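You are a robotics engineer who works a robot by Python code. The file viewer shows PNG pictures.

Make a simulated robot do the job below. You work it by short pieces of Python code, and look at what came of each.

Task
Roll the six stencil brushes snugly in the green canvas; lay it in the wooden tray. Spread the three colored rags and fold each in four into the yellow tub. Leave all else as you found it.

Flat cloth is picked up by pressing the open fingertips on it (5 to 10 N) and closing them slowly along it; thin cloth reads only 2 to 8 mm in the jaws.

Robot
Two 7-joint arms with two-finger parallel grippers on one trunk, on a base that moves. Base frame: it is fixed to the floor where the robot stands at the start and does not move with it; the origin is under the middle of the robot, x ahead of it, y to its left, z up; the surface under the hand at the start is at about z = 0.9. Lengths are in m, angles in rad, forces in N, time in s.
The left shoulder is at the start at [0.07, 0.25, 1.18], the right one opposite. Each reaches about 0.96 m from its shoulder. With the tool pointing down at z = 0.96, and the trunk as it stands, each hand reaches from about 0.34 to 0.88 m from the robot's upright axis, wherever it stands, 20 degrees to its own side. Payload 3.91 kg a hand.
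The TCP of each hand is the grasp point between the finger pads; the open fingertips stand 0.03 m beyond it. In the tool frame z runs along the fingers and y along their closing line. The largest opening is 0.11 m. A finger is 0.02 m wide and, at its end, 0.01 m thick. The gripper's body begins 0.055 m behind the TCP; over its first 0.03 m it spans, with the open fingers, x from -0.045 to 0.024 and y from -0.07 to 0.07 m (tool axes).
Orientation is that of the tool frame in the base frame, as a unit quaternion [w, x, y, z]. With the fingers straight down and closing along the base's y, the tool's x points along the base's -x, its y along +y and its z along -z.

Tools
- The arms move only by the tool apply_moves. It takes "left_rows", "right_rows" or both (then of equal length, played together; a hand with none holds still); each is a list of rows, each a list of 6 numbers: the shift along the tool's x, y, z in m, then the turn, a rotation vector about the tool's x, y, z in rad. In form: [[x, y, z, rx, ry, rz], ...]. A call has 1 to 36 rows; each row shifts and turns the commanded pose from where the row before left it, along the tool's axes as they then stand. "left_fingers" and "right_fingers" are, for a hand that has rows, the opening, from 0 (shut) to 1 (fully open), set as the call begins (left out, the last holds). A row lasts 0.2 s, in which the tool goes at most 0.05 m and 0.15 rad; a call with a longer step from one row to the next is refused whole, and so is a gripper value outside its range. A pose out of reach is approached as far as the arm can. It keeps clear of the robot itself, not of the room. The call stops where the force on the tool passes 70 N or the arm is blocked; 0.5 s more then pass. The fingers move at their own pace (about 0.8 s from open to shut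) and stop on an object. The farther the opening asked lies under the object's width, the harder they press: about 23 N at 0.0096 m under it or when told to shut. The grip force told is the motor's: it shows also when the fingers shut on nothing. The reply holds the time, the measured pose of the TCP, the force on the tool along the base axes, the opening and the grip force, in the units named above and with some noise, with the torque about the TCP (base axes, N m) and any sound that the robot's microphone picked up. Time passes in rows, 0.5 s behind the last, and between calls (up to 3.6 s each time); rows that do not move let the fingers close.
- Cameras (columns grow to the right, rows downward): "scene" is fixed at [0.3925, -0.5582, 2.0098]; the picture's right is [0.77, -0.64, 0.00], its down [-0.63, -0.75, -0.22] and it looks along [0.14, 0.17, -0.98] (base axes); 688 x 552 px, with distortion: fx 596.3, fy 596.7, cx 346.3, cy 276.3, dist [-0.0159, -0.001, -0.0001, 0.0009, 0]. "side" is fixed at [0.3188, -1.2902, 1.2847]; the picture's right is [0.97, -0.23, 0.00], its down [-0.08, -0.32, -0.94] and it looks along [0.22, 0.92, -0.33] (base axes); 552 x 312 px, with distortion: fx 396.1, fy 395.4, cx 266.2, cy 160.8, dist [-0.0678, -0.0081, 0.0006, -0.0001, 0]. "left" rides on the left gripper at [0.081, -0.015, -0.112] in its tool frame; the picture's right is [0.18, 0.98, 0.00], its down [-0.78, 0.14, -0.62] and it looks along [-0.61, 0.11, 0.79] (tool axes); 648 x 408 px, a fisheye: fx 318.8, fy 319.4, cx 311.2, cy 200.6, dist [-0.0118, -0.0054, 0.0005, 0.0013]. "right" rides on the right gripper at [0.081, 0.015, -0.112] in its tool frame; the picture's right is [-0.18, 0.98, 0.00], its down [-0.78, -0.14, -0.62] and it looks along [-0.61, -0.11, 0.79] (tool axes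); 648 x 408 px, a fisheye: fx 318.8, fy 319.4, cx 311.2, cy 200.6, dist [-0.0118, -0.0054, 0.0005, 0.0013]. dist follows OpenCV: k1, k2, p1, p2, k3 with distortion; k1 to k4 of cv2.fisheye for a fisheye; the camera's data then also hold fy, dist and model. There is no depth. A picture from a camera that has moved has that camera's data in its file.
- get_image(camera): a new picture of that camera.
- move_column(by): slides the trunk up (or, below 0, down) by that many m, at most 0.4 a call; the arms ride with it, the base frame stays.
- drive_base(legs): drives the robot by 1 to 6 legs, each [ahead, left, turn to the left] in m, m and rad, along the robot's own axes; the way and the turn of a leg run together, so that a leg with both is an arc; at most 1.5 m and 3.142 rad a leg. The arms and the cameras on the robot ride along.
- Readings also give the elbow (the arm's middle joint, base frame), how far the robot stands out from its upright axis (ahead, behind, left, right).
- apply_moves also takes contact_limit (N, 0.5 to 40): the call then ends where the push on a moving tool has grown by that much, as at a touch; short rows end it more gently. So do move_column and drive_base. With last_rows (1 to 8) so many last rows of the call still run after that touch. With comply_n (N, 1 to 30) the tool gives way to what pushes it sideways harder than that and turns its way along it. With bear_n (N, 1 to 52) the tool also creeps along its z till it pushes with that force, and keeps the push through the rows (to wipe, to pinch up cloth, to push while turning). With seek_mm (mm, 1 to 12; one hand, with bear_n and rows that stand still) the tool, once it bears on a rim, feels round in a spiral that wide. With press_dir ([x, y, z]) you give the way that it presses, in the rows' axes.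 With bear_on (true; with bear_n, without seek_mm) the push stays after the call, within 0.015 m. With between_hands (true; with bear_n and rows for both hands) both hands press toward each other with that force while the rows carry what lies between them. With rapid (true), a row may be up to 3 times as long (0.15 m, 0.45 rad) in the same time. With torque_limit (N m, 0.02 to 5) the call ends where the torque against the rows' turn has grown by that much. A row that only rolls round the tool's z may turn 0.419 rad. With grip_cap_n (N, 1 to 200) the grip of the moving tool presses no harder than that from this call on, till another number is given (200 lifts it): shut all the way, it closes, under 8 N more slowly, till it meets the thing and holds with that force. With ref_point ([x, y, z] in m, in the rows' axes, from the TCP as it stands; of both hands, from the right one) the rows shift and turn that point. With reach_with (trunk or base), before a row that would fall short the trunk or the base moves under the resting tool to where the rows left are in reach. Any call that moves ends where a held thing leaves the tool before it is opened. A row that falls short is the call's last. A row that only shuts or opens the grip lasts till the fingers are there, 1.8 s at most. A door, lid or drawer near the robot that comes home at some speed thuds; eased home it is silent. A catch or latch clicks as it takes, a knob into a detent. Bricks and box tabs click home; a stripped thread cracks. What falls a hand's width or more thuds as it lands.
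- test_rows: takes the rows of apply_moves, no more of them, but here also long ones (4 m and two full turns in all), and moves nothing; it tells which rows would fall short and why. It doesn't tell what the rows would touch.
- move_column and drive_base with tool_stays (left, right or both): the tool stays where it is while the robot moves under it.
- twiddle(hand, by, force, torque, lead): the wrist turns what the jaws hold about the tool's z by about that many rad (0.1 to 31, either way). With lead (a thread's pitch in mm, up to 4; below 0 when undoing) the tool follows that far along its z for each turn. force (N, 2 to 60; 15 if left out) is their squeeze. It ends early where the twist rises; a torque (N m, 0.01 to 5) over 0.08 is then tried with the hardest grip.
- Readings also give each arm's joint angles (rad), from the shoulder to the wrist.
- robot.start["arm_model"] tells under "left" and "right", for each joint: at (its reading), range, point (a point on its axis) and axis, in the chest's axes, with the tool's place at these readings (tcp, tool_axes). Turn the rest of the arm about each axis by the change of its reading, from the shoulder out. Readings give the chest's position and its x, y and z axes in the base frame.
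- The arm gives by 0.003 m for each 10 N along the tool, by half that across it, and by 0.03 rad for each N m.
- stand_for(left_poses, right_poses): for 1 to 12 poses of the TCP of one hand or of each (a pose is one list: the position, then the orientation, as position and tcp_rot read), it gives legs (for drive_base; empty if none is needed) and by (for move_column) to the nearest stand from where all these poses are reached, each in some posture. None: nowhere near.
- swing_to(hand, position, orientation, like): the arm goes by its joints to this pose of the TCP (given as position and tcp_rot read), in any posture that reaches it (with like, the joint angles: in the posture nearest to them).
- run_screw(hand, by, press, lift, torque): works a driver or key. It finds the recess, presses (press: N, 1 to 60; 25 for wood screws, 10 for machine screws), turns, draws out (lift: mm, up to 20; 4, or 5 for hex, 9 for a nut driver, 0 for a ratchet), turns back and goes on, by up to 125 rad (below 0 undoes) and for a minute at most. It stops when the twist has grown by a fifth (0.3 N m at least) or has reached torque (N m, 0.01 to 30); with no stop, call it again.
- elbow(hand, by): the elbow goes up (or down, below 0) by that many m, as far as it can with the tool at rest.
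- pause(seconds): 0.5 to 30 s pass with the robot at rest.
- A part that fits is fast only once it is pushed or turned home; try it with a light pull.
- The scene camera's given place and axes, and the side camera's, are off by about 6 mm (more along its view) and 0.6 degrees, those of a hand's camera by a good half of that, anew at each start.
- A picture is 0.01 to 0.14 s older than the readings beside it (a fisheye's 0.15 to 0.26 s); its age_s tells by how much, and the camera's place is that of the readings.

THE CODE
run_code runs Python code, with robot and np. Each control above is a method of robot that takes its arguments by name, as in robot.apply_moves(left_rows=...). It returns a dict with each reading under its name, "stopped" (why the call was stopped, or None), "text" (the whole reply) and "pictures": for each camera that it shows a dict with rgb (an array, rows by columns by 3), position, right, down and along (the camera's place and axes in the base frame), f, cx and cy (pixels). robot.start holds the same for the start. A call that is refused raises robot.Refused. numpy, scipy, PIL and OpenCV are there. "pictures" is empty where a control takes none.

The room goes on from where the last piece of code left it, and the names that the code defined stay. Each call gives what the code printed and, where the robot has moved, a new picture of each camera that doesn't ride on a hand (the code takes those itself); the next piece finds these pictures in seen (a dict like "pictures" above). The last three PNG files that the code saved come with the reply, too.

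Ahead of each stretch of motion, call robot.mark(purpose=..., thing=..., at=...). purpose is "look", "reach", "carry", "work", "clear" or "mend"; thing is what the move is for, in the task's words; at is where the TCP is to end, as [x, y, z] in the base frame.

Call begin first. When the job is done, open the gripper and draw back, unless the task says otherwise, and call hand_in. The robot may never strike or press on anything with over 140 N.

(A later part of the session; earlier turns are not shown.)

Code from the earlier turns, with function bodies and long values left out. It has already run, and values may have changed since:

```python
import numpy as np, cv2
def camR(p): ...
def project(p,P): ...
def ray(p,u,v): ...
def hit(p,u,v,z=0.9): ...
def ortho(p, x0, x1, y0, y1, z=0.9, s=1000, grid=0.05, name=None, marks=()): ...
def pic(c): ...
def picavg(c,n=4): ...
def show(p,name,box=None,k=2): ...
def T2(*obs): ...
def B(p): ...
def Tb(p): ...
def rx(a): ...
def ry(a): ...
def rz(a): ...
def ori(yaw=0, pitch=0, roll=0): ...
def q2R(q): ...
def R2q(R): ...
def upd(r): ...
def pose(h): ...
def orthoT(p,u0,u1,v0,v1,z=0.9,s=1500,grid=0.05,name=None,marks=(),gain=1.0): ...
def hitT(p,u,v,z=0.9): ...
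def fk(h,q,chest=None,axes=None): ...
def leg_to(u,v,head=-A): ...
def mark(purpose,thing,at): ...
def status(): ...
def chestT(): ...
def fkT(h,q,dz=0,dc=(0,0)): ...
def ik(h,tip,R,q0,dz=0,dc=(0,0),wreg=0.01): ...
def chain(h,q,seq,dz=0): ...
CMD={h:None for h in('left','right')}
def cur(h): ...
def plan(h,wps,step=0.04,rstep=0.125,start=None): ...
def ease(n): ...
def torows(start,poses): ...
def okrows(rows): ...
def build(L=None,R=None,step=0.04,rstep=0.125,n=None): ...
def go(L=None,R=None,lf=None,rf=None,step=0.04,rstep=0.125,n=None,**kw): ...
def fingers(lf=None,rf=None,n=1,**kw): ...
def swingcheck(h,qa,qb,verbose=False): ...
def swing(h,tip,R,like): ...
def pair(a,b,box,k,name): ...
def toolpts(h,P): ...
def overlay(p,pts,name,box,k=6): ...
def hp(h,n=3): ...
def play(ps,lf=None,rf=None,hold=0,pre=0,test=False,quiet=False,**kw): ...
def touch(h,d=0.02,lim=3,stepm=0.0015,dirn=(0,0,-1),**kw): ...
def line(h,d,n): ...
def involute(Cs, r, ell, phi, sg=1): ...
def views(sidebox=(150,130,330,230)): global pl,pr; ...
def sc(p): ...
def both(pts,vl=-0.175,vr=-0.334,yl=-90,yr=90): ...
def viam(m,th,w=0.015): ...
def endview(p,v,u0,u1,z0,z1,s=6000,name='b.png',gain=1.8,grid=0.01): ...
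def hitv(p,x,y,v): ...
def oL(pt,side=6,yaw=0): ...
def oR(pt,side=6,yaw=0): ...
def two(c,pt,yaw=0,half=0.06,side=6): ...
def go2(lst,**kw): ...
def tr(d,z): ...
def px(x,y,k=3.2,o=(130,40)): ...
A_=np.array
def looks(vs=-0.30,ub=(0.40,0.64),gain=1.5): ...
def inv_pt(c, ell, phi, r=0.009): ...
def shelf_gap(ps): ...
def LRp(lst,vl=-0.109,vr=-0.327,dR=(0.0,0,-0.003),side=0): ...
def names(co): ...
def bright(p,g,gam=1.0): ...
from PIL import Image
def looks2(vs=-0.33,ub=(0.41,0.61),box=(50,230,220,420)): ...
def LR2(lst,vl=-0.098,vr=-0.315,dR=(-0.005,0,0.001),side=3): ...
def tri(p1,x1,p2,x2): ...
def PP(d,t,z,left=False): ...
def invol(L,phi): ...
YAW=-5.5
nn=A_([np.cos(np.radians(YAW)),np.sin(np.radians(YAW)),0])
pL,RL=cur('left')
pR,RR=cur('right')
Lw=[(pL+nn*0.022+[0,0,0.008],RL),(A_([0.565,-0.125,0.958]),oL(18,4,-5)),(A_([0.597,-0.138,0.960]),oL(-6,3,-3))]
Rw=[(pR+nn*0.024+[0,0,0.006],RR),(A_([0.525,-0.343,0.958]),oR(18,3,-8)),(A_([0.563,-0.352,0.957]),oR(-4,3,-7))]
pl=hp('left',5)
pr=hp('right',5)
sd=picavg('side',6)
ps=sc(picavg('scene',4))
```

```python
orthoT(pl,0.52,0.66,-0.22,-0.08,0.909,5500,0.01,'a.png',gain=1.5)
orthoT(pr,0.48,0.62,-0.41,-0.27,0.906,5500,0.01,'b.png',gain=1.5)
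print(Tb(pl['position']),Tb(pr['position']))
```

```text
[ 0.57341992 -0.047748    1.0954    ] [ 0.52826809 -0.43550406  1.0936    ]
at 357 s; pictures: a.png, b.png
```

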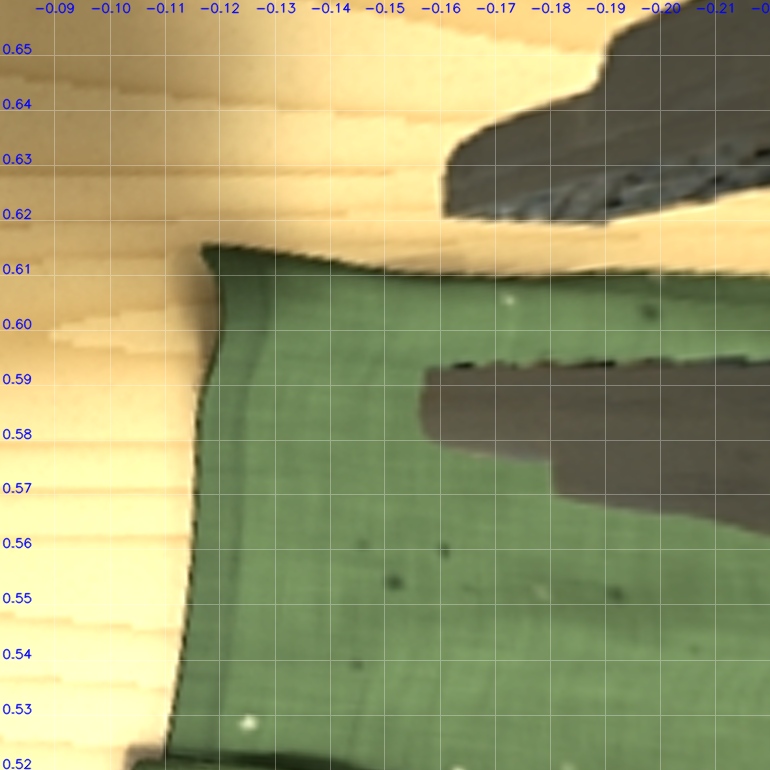

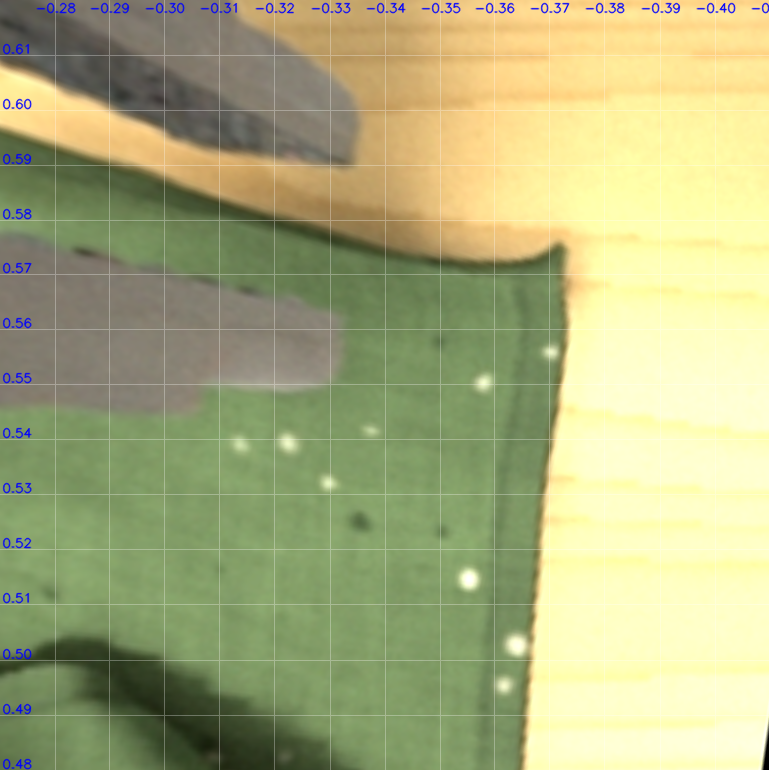

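```python
CMD['left']=CMD['right']=None
mark('reach','green canvas',[0.565,-0.358,0.931])
RL0=oL(0,0,-5);RR0=oR(0,0,-5)
go(L=[(A_([0.605,-0.132,0.925]),RL0),(A_([0.605,-0.132,0.9065]),RL0)],R=[(A_([0.565,-0.358,0.922]),RR0),(A_([0.565,-0.358,0.9035]),RR0)],lf=0.022,rf=0.022,step=0.018)
play({h:[cur(h)]*3 for h in('left','right')},bear_n=5)
pl=hp('left',3);pr=hp('right',3)
Image.fromarray(cv2.resize(np.hstack([bright(pl,1.6,0.85)['rgb'][40:260,180:460],bright(pr,1.6,0.85)['rgb'][40:260,180:460]]),None,fx=2.6,fy=2.6,interpolation=cv2.INTER_CUBIC)).save('a.png')
```

```text
left tip [ 0.6052 -0.1307  0.9058] err [ 0.2  1.3 -0.7] [ 0.4 -0.2 -0. ] F [-0.4 -0.4  0.3] w 0.0222 gf 0.1
right tip [ 0.5651 -0.3581  0.9024] err [ 0.1 -0.1 -1.1] [ 0.4 -0.2  0.1] F [-0.3 -0.1  0.7] w 0.0218 gf 0.1
left tip [ 0.605  -0.1316  0.9043] err [-0.2 -0.9 -1.5] [-0.2 -0.1 -0. ] F [ 0.  -0.8  5.2] w 0.0222 gf 0.0
right tip [ 0.5649 -0.3579  0.9015] err [-0.2  0.2 -0.9] [ 0.1 -0.1 -0. ] F [0.6 0.5 6.3] w 0.0216 gf 0.0
at 359 s; pictures: scene, side, a.png
```

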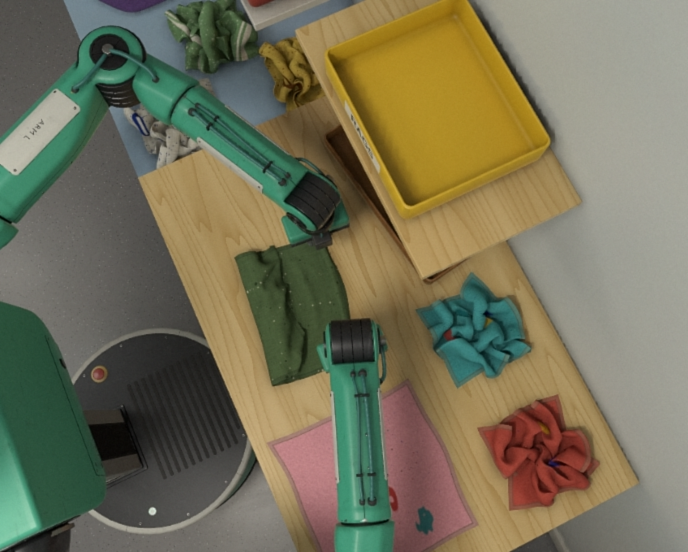

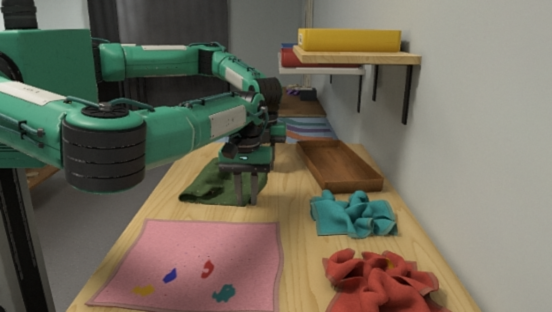

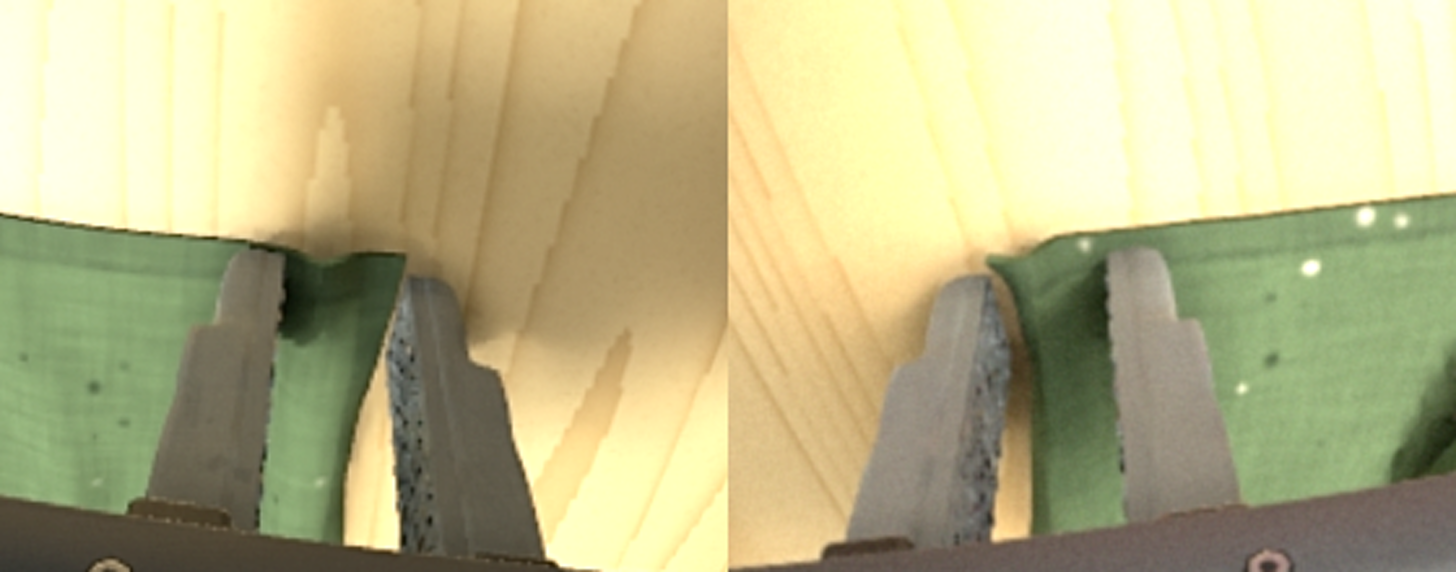

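```python
play({h:line(h,-nn*0.009,7) for h in('left','right')},lf=0,rf=0,bear_n=5,grip_cap_n=7.5,hold=1)
pl=hp('left',3);pr=hp('right',3)
Image.fromarray(cv2.resize(np.hstack([bright(pl,1.6,0.85)['rgb'][40:260,180:460],bright(pr,1.6,0.85)['rgb'][40:260,180:460]]),None,fx=2.6,fy=2.6,interpolation=cv2.INTER_CUBIC)).save('a.png')
ps=sc(picavg('scene',4));sd=picavg('side',6)
endview(sd,-0.33,0.40,0.60,0.885,0.99,s=6000,name='b.png',gain=3.0)
orthoT(ps,0.38,0.66,-0.40,-0.06,0.91,3200,0.02,'c.png',gain=1.6)
```

```text
left tip [ 0.5966 -0.1308  0.9044] err [ 0.6 -0.1  0.1] [ 0.1 -0.1  0. ] F [ 0.6 -0.7  4.1] w 0.0072 gf 9.2
right tip [ 0.5565 -0.3571  0.9013] err [ 0.5 -0.  -0.2] [-0.3  0.2 -0.2] F [-0.4 -0.1  4.5] w 0.0027 gf 7.7
at 361 s; pictures: scene, side, a.png, b.png, c.png
```

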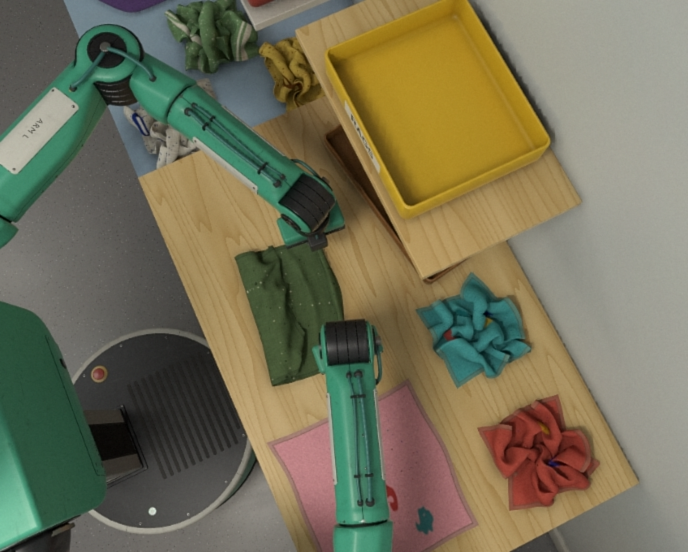

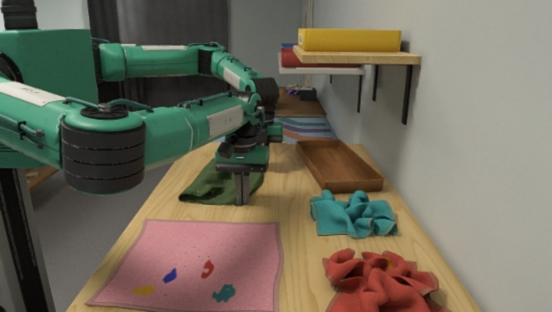

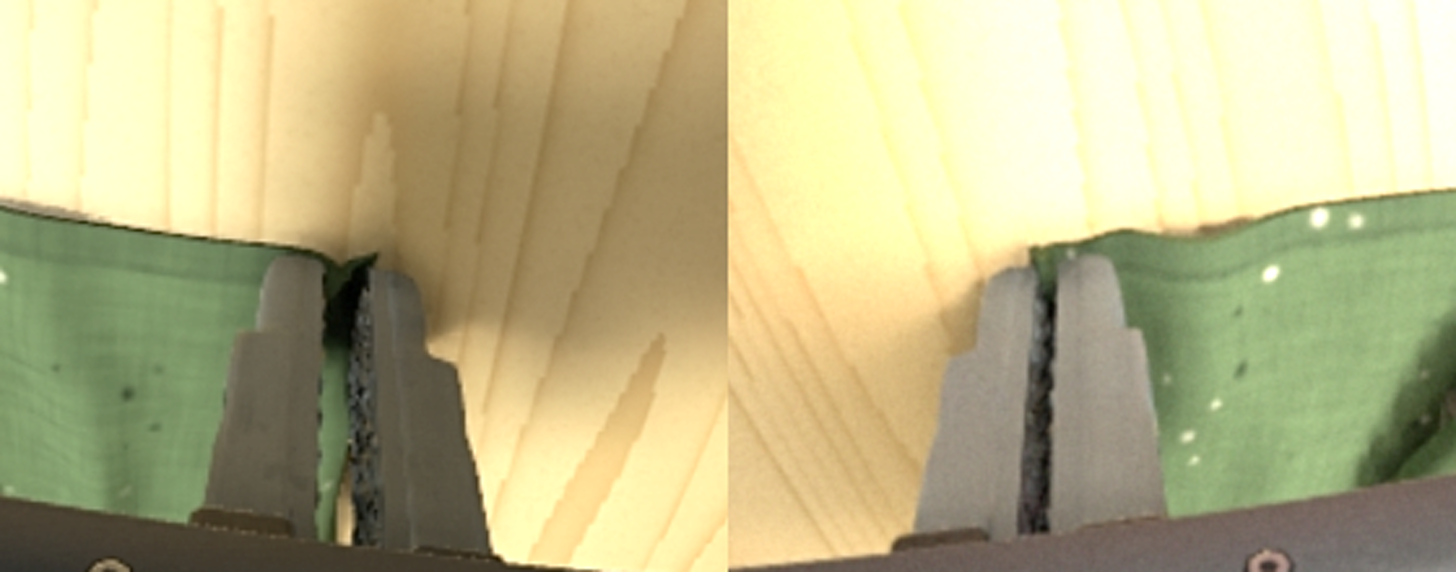

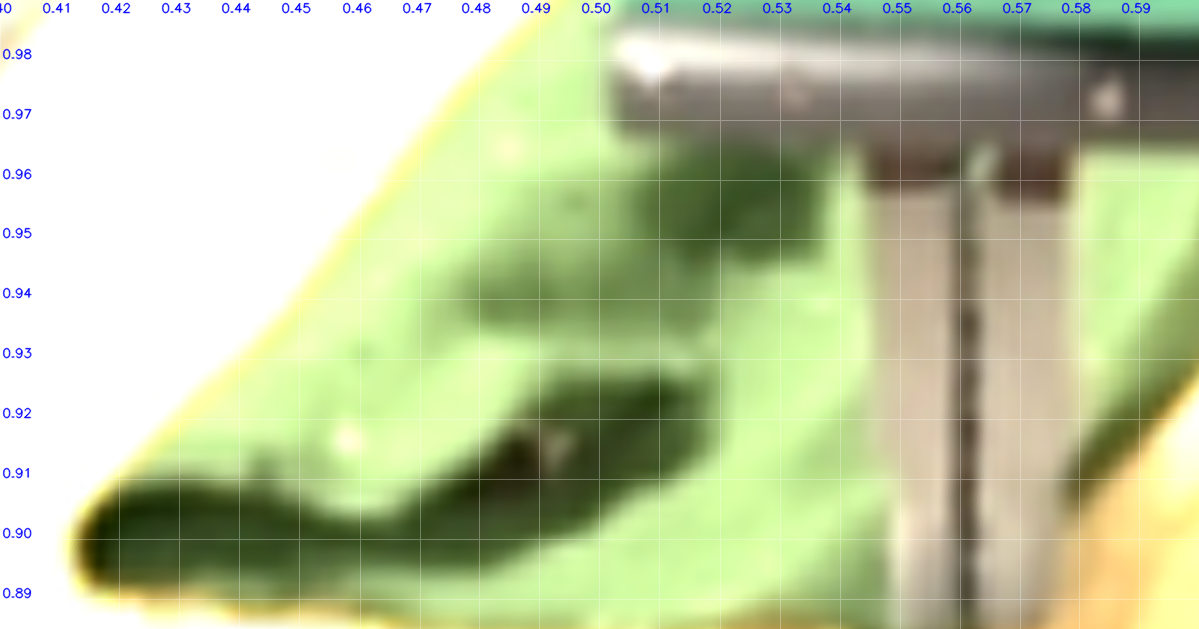

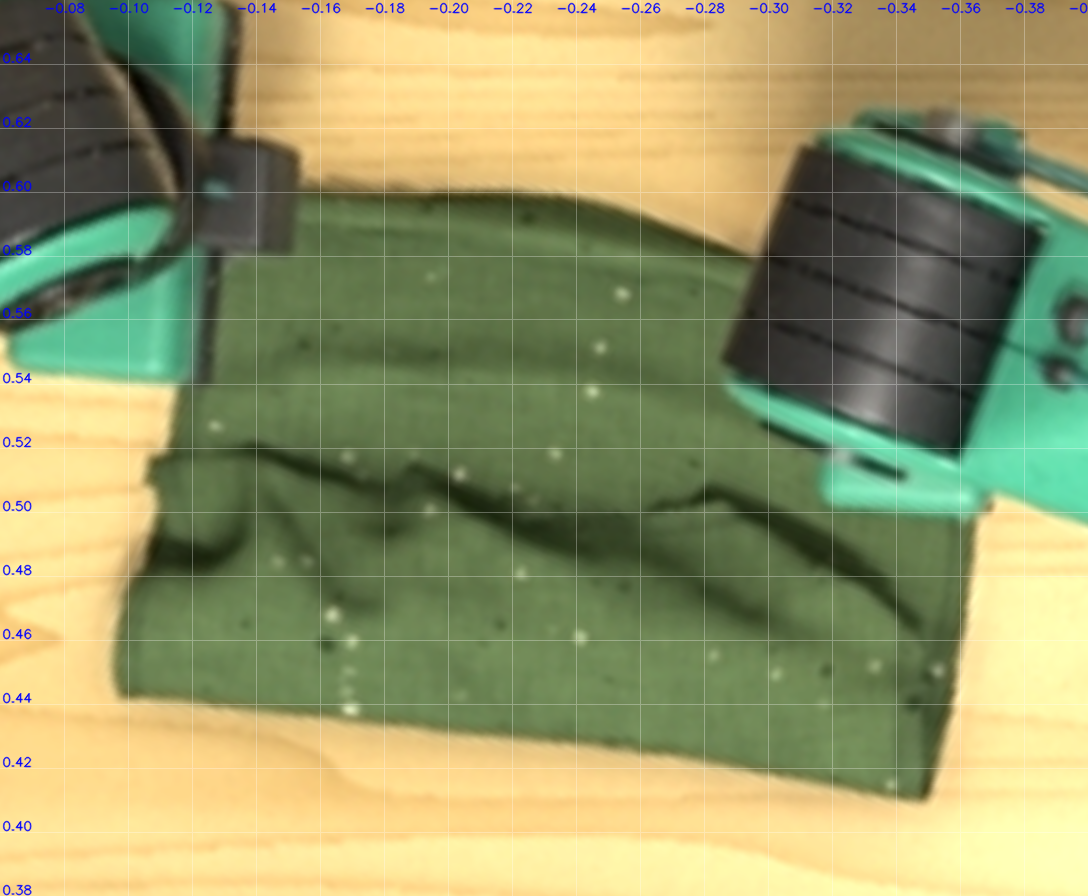

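```python
YAW=-6.7
nn=A_([np.cos(np.radians(YAW)),np.sin(np.radians(YAW)),0]); tt=A_([-nn[1],nn[0],0])
O=A_([0.470,-0.31,0.909])
CMD['left']=CMD['right']=None
pL,RL=cur('left');pR,RR=cur('right')
wl=[(0.092,0.010,0),(0.072,0.034,-2),(0.040,0.049,-6),(0.005,0.053,-12),(-0.025,0.051,-19),(-0.046,0.042,-24)]
wr=[(0.084,0.010,0),(0.066,0.032,-2),(0.037,0.047,-6),(0.005,0.051,-12),(-0.022,0.048,-19),(-0.040,0.039,-24)]
tl=np.linspace(0.1925,0.196,6);trr=tl-0.229
Lw=[(pL+[0,0,0.002],RL)]+[(PP(d,t,z,True),oL(pt,2,-5)) for (d,z,pt),t in zip(wl,tl)]
Rw=[(pR+[0,0,0.002],RR)]+[(PP(d,t,z),oR(pt,2,-5)) for (d,z,pt),t in zip(wr,trr)]
go(L=Lw+[(PP(-0.056,0.196,0.018,True),oL(-25,4,-5))],R=Rw+[(PP(-0.049,-0.033,0.018),oR(-25,4,-5))],step=0.016,test=True)
mark('work','green canvas',[0.41,-0.34,0.955])
go(L=Lw,R=Rw,lf=0,rf=0,grip_cap_n=15,pre=1,step=0.016)
pl,pr,sd,ps=looks2(vs=-0.33,ub=(0.37,0.57),box=(20,300,150,480))
```

```text
every row is in reach
left tip [ 0.4499 -0.1087  0.9523] err [-0.3  1.3 -1.7] [-0.2  0.4  0.1] F [-0.2 -0.1  0.3] w 0.0026 gf 13.5
right tip [ 0.4263 -0.3379  0.9467] err [-0.1  0.2 -1.3] [-0.3  0.2 -0. ] F [-0.5 -0.8  0.3] w 0.0026 gf 13.8
at 364 s; pictures: scene, side, a.png, b.png, c.png
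```

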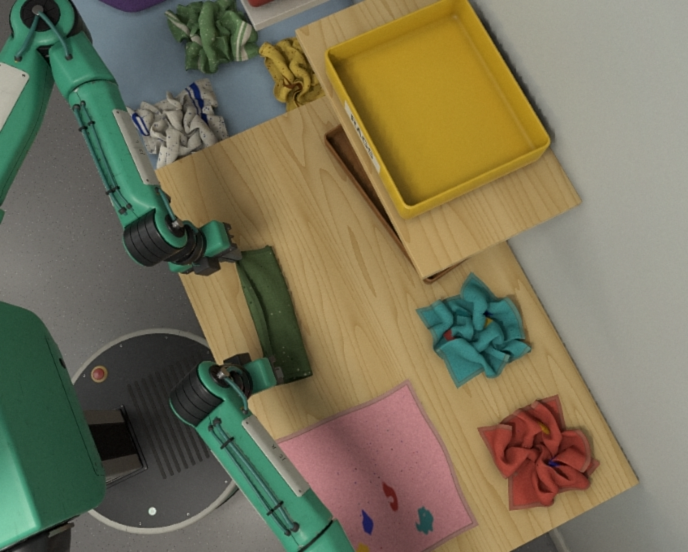

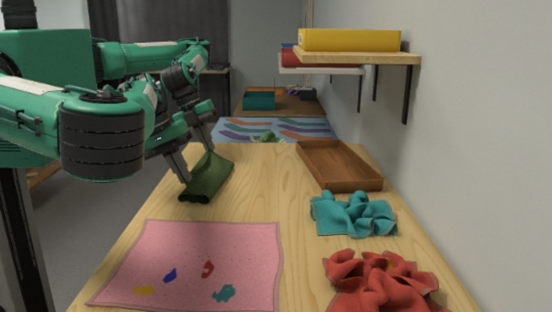

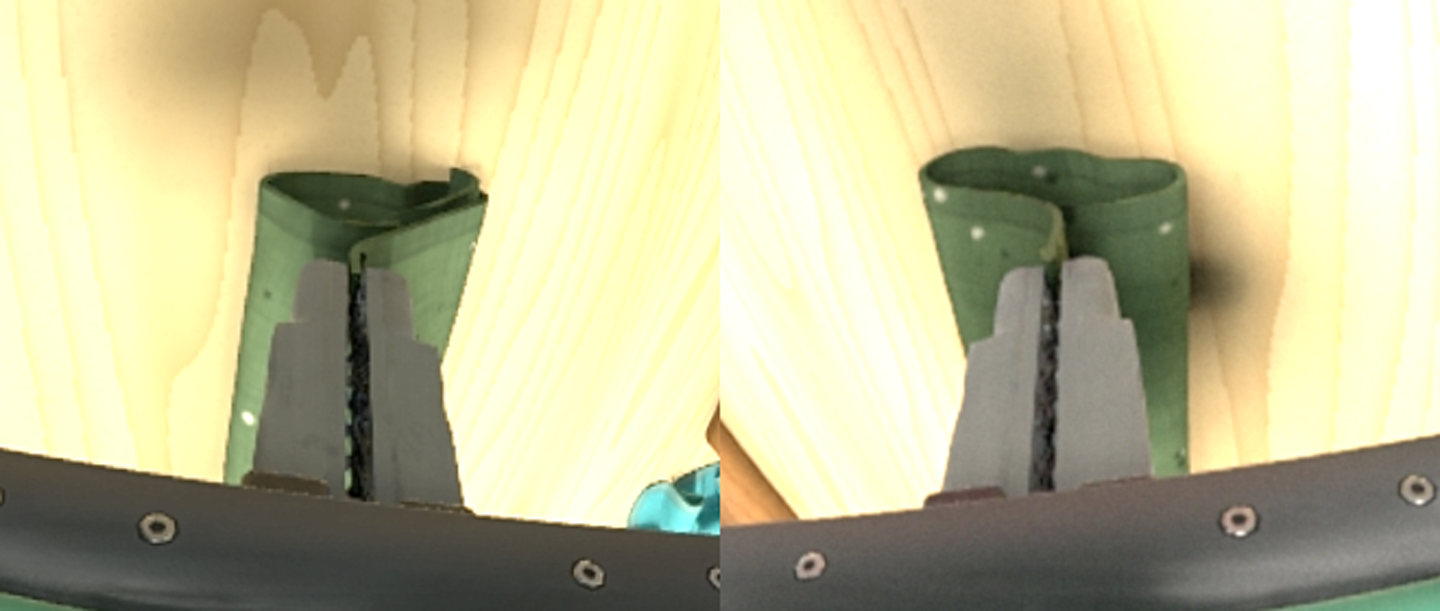

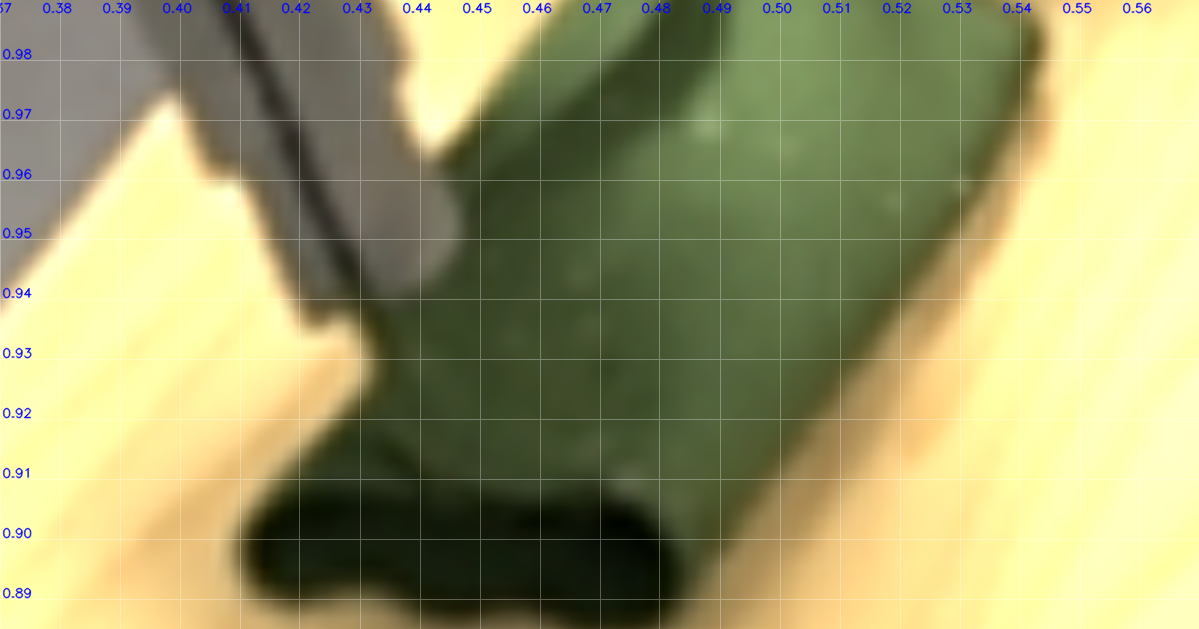

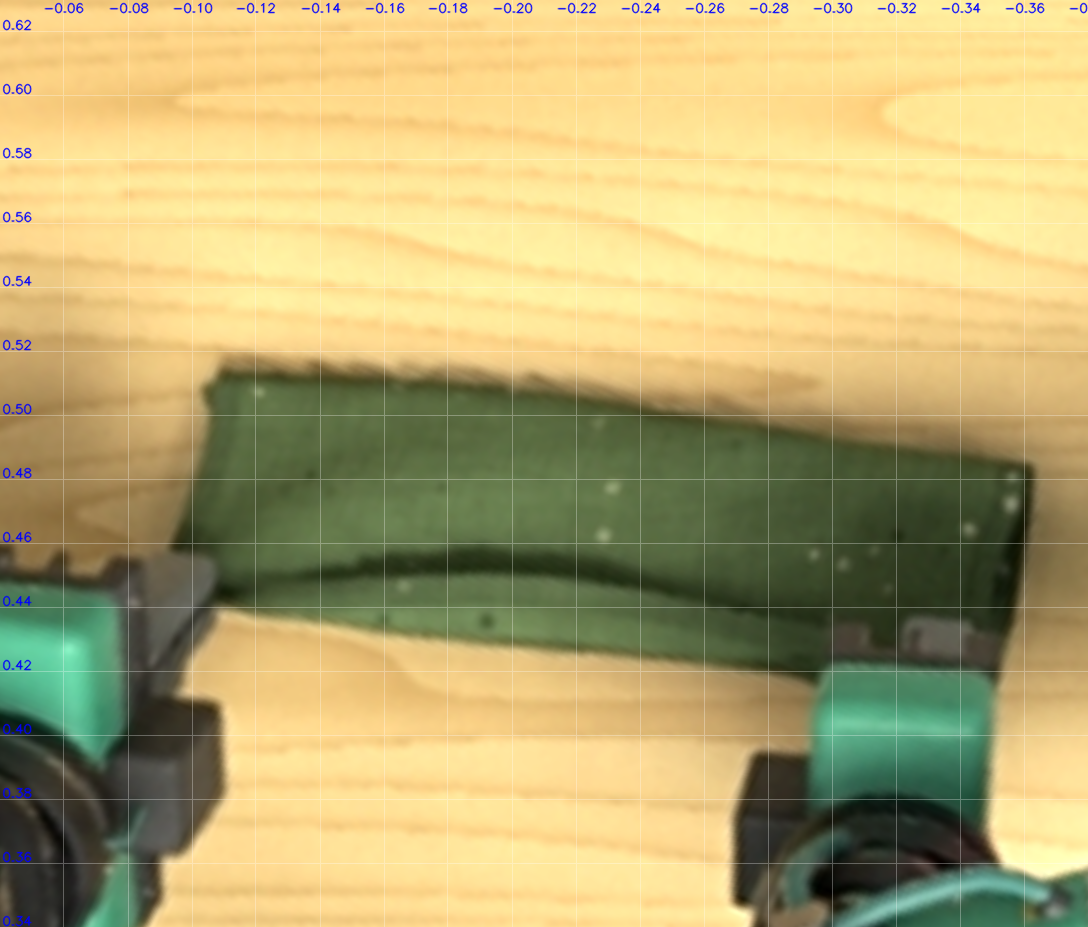

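```python
Lw=[(PP(-0.058,0.197,0.036,True),oL(-25,3,-5)),(PP(-0.068,0.197,0.026,True),oL(-25,4,-5))]
Rw=[(PP(-0.053,-0.034,0.033),oR(-25,3,-5)),(PP(-0.064,-0.034,0.023),oR(-25,4,-5))]
go(L=Lw,R=Rw,step=0.008,test=True)
go(L=Lw,R=Rw,step=0.008)
pl,pr,sd,ps=looks2(vs=-0.33,ub=(0.37,0.57),box=(20,300,150,480))
```

```text
every row is in reach
left tip [ 0.4276 -0.1071  0.9379] err [-0.9 -0.7 -0.1] [ 0.   0.2 -0.1] F [-0.1 -0.1  0.1] w 0.0026 gf 14.4
right tip [ 0.4025 -0.336   0.9314] err [ 0.   0.3 -0.6] [ 0.2 -0.2  0. ] F [ 0.  -0.5 -0.1] w 0.0026 gf 13.5
at 366 s; pictures: scene, side, a.png, b.png, c.png
```

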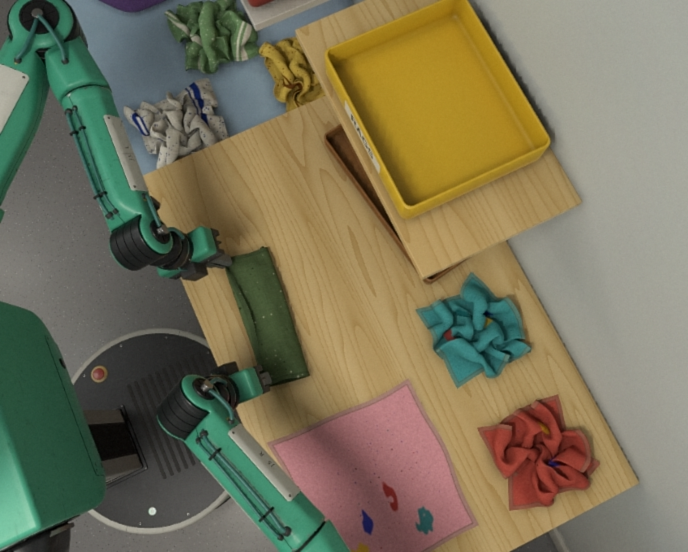

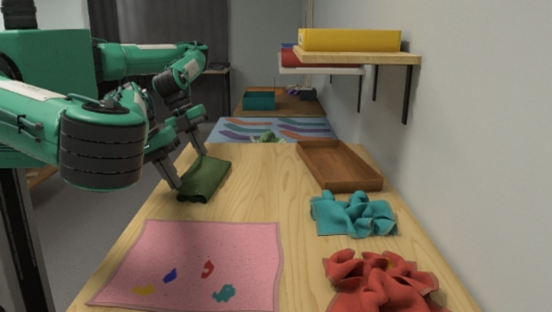

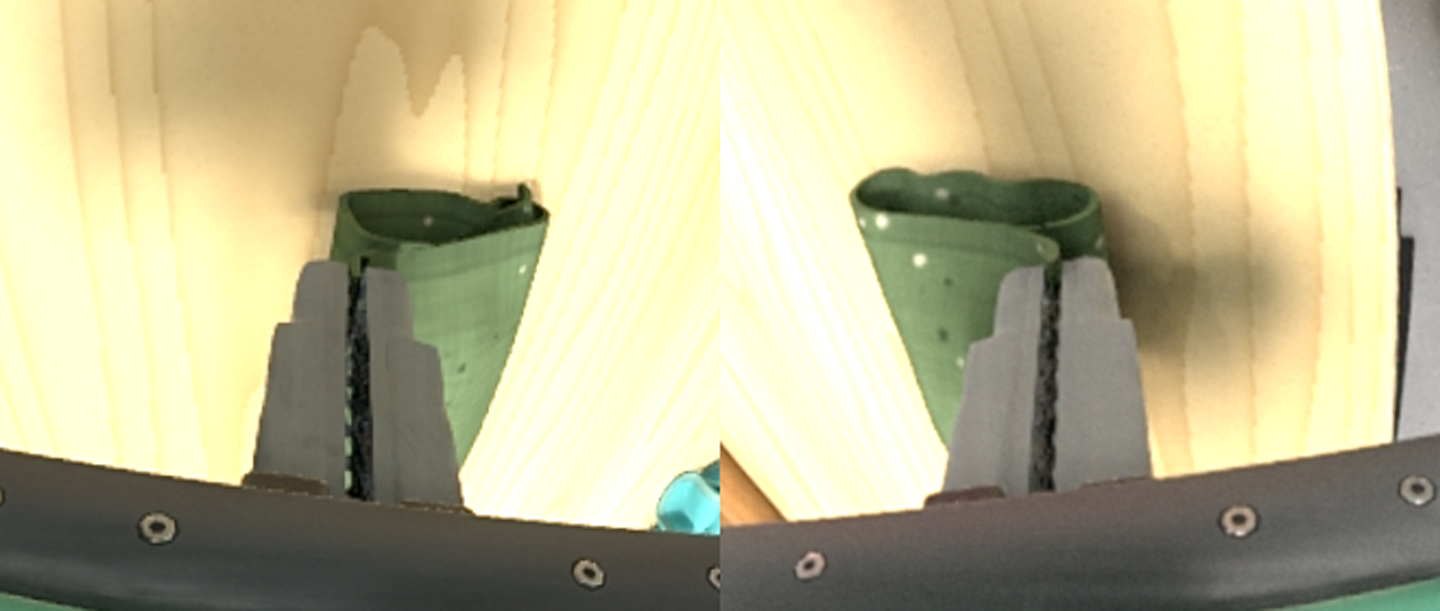

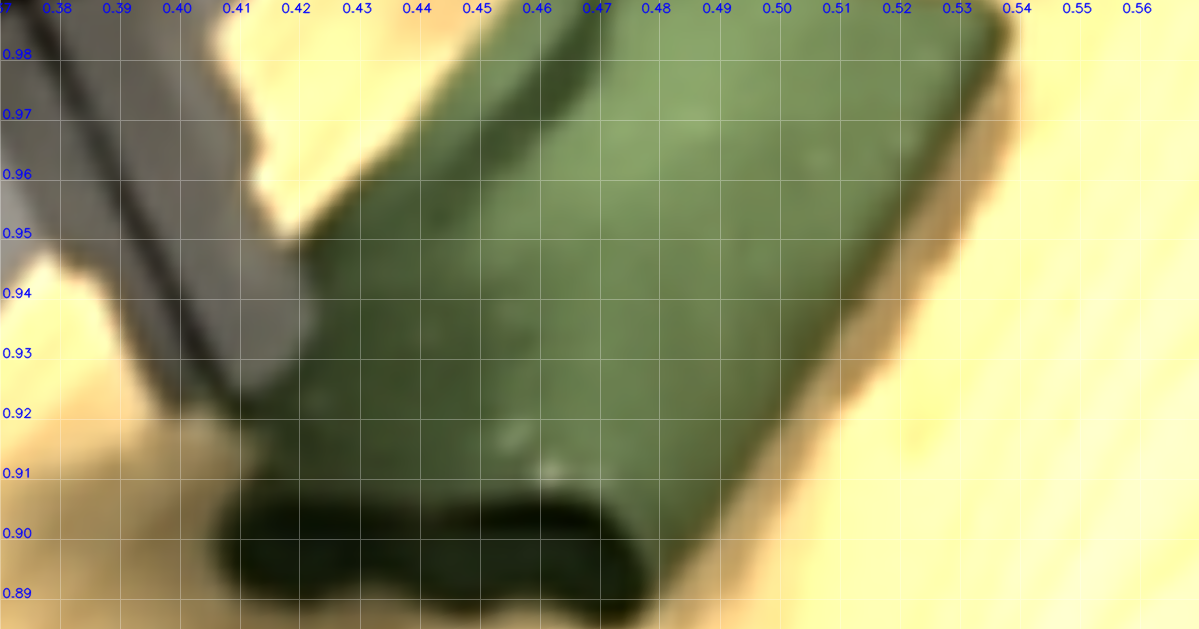

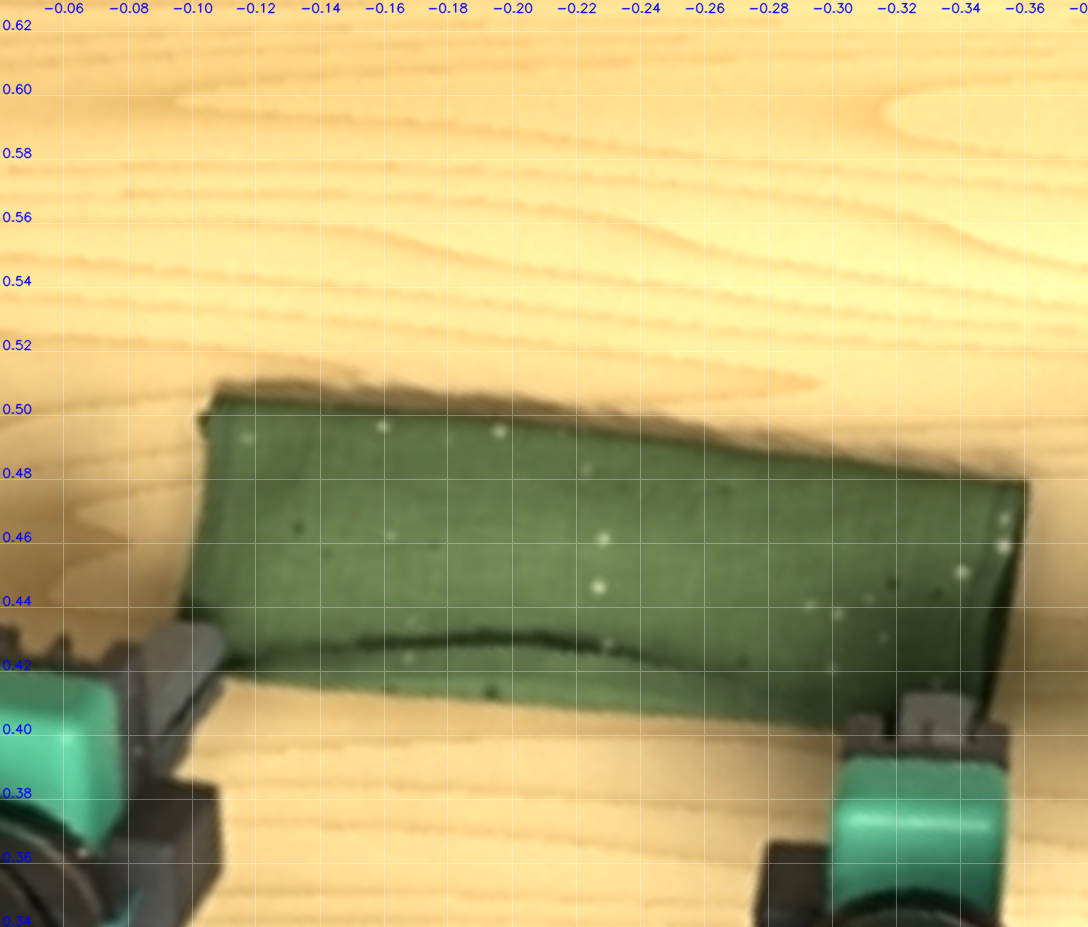

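```python
orthoT(pl,0.39,0.53,-0.18,-0.06,0.912,6000,0.01,'a.png',gain=2.0)
orthoT(pr,0.36,0.50,-0.39,-0.27,0.909,6000,0.01,'b.png',gain=2.0)
print(Tb(pl['position']),Tb(pr['position']))
show(bright(sd,2.2,0.8),'c.png',(160,140,250,215),10)
```

```text
[ 0.36545206 -0.01043034  1.0558    ] [ 0.32351008 -0.42018338  1.0477    ]
at 366 s; pictures: a.png, b.png, c.png
```

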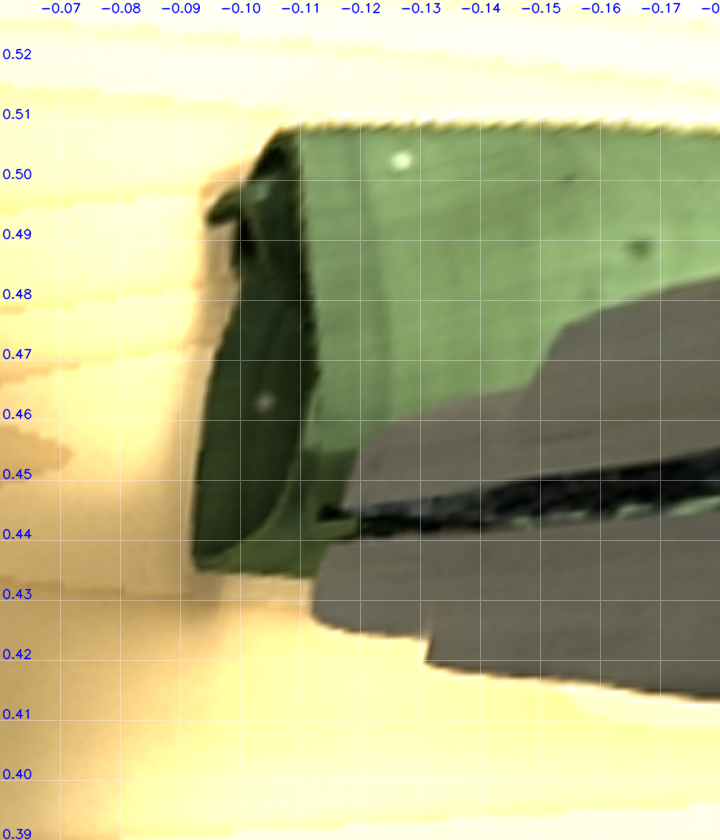

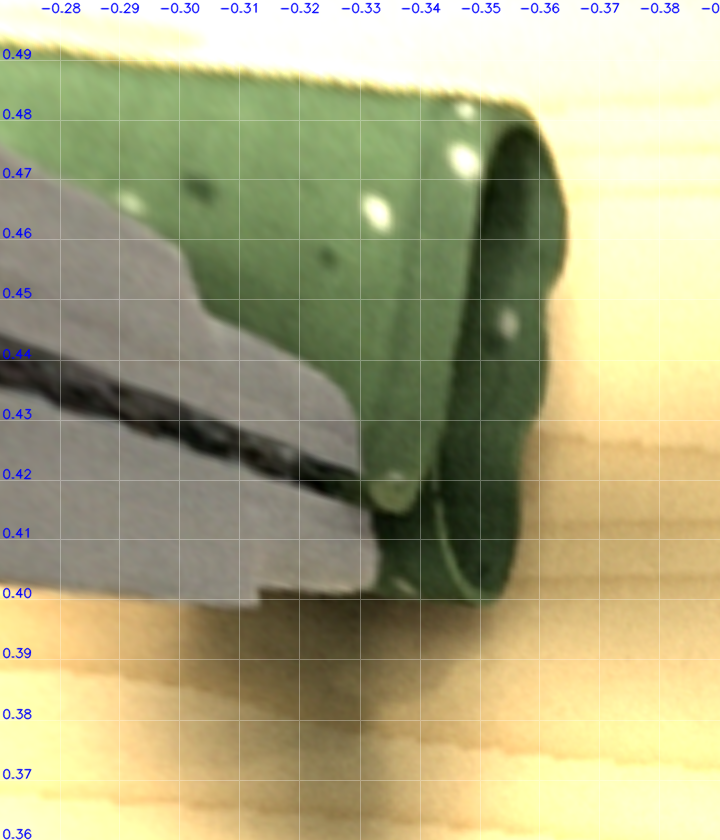

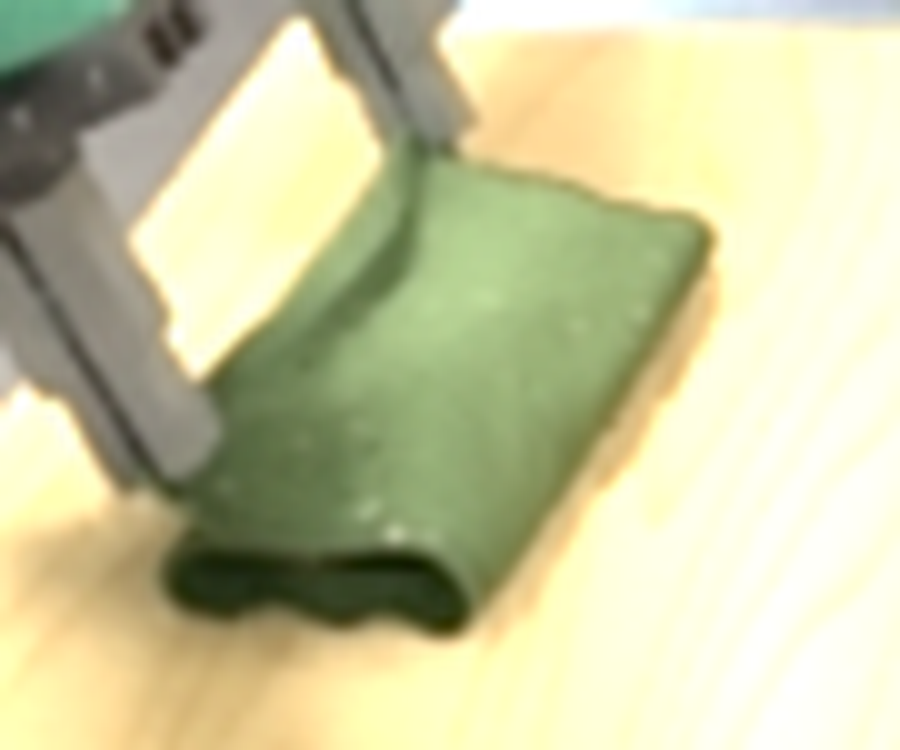

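```python
CMD['left']=CMD['right']=None
pL,RL=cur('left');pR,RR=cur('right')
RL1=oL(-13,0,-7.5);RR1=oR(-13,0,-7.5)
mark('reach','green canvas roll',[0.397,-0.339,0.937])
Lw=[(pL+[0.003,0.001,0.002],oL(-23,3,-6)),(A_([0.437,-0.1045,0.930]),oL(-16,1,-7)),(A_([0.439,-0.1045,0.9115]),RL1)]
Rw=[(pR+[-0.001,-0.001,0.002],oR(-23,3,-6)),(A_([0.402,-0.339,0.926]),oR(-16,1,-7)),(A_([0.4035,-0.339,0.9078]),RR1)]
go(L=Lw,R=Rw,lf=0.044,rf=0.044,pre=2,step=0.007,rstep=0.05)
pl,pr,sd,ps=looks2(vs=-0.34,ub=(0.36,0.54),box=(20,260,170,470))
```

```text
left tip [ 0.4395 -0.1042  0.9118] err [0.5 0.3 0.3] [-0.2 -0.2 -0.2] F [-0.3  0.   0.4] w 0.0445 gf 0.0
right tip [ 0.403  -0.3394  0.9079] err [-0.5 -0.4  0.1] [0.1 0.2 0. ] F [-0.7 -0.1  0.3] w 0.0438 gf 0.0
at 368 s; pictures: scene, side, a.png, b.png, c.png
```

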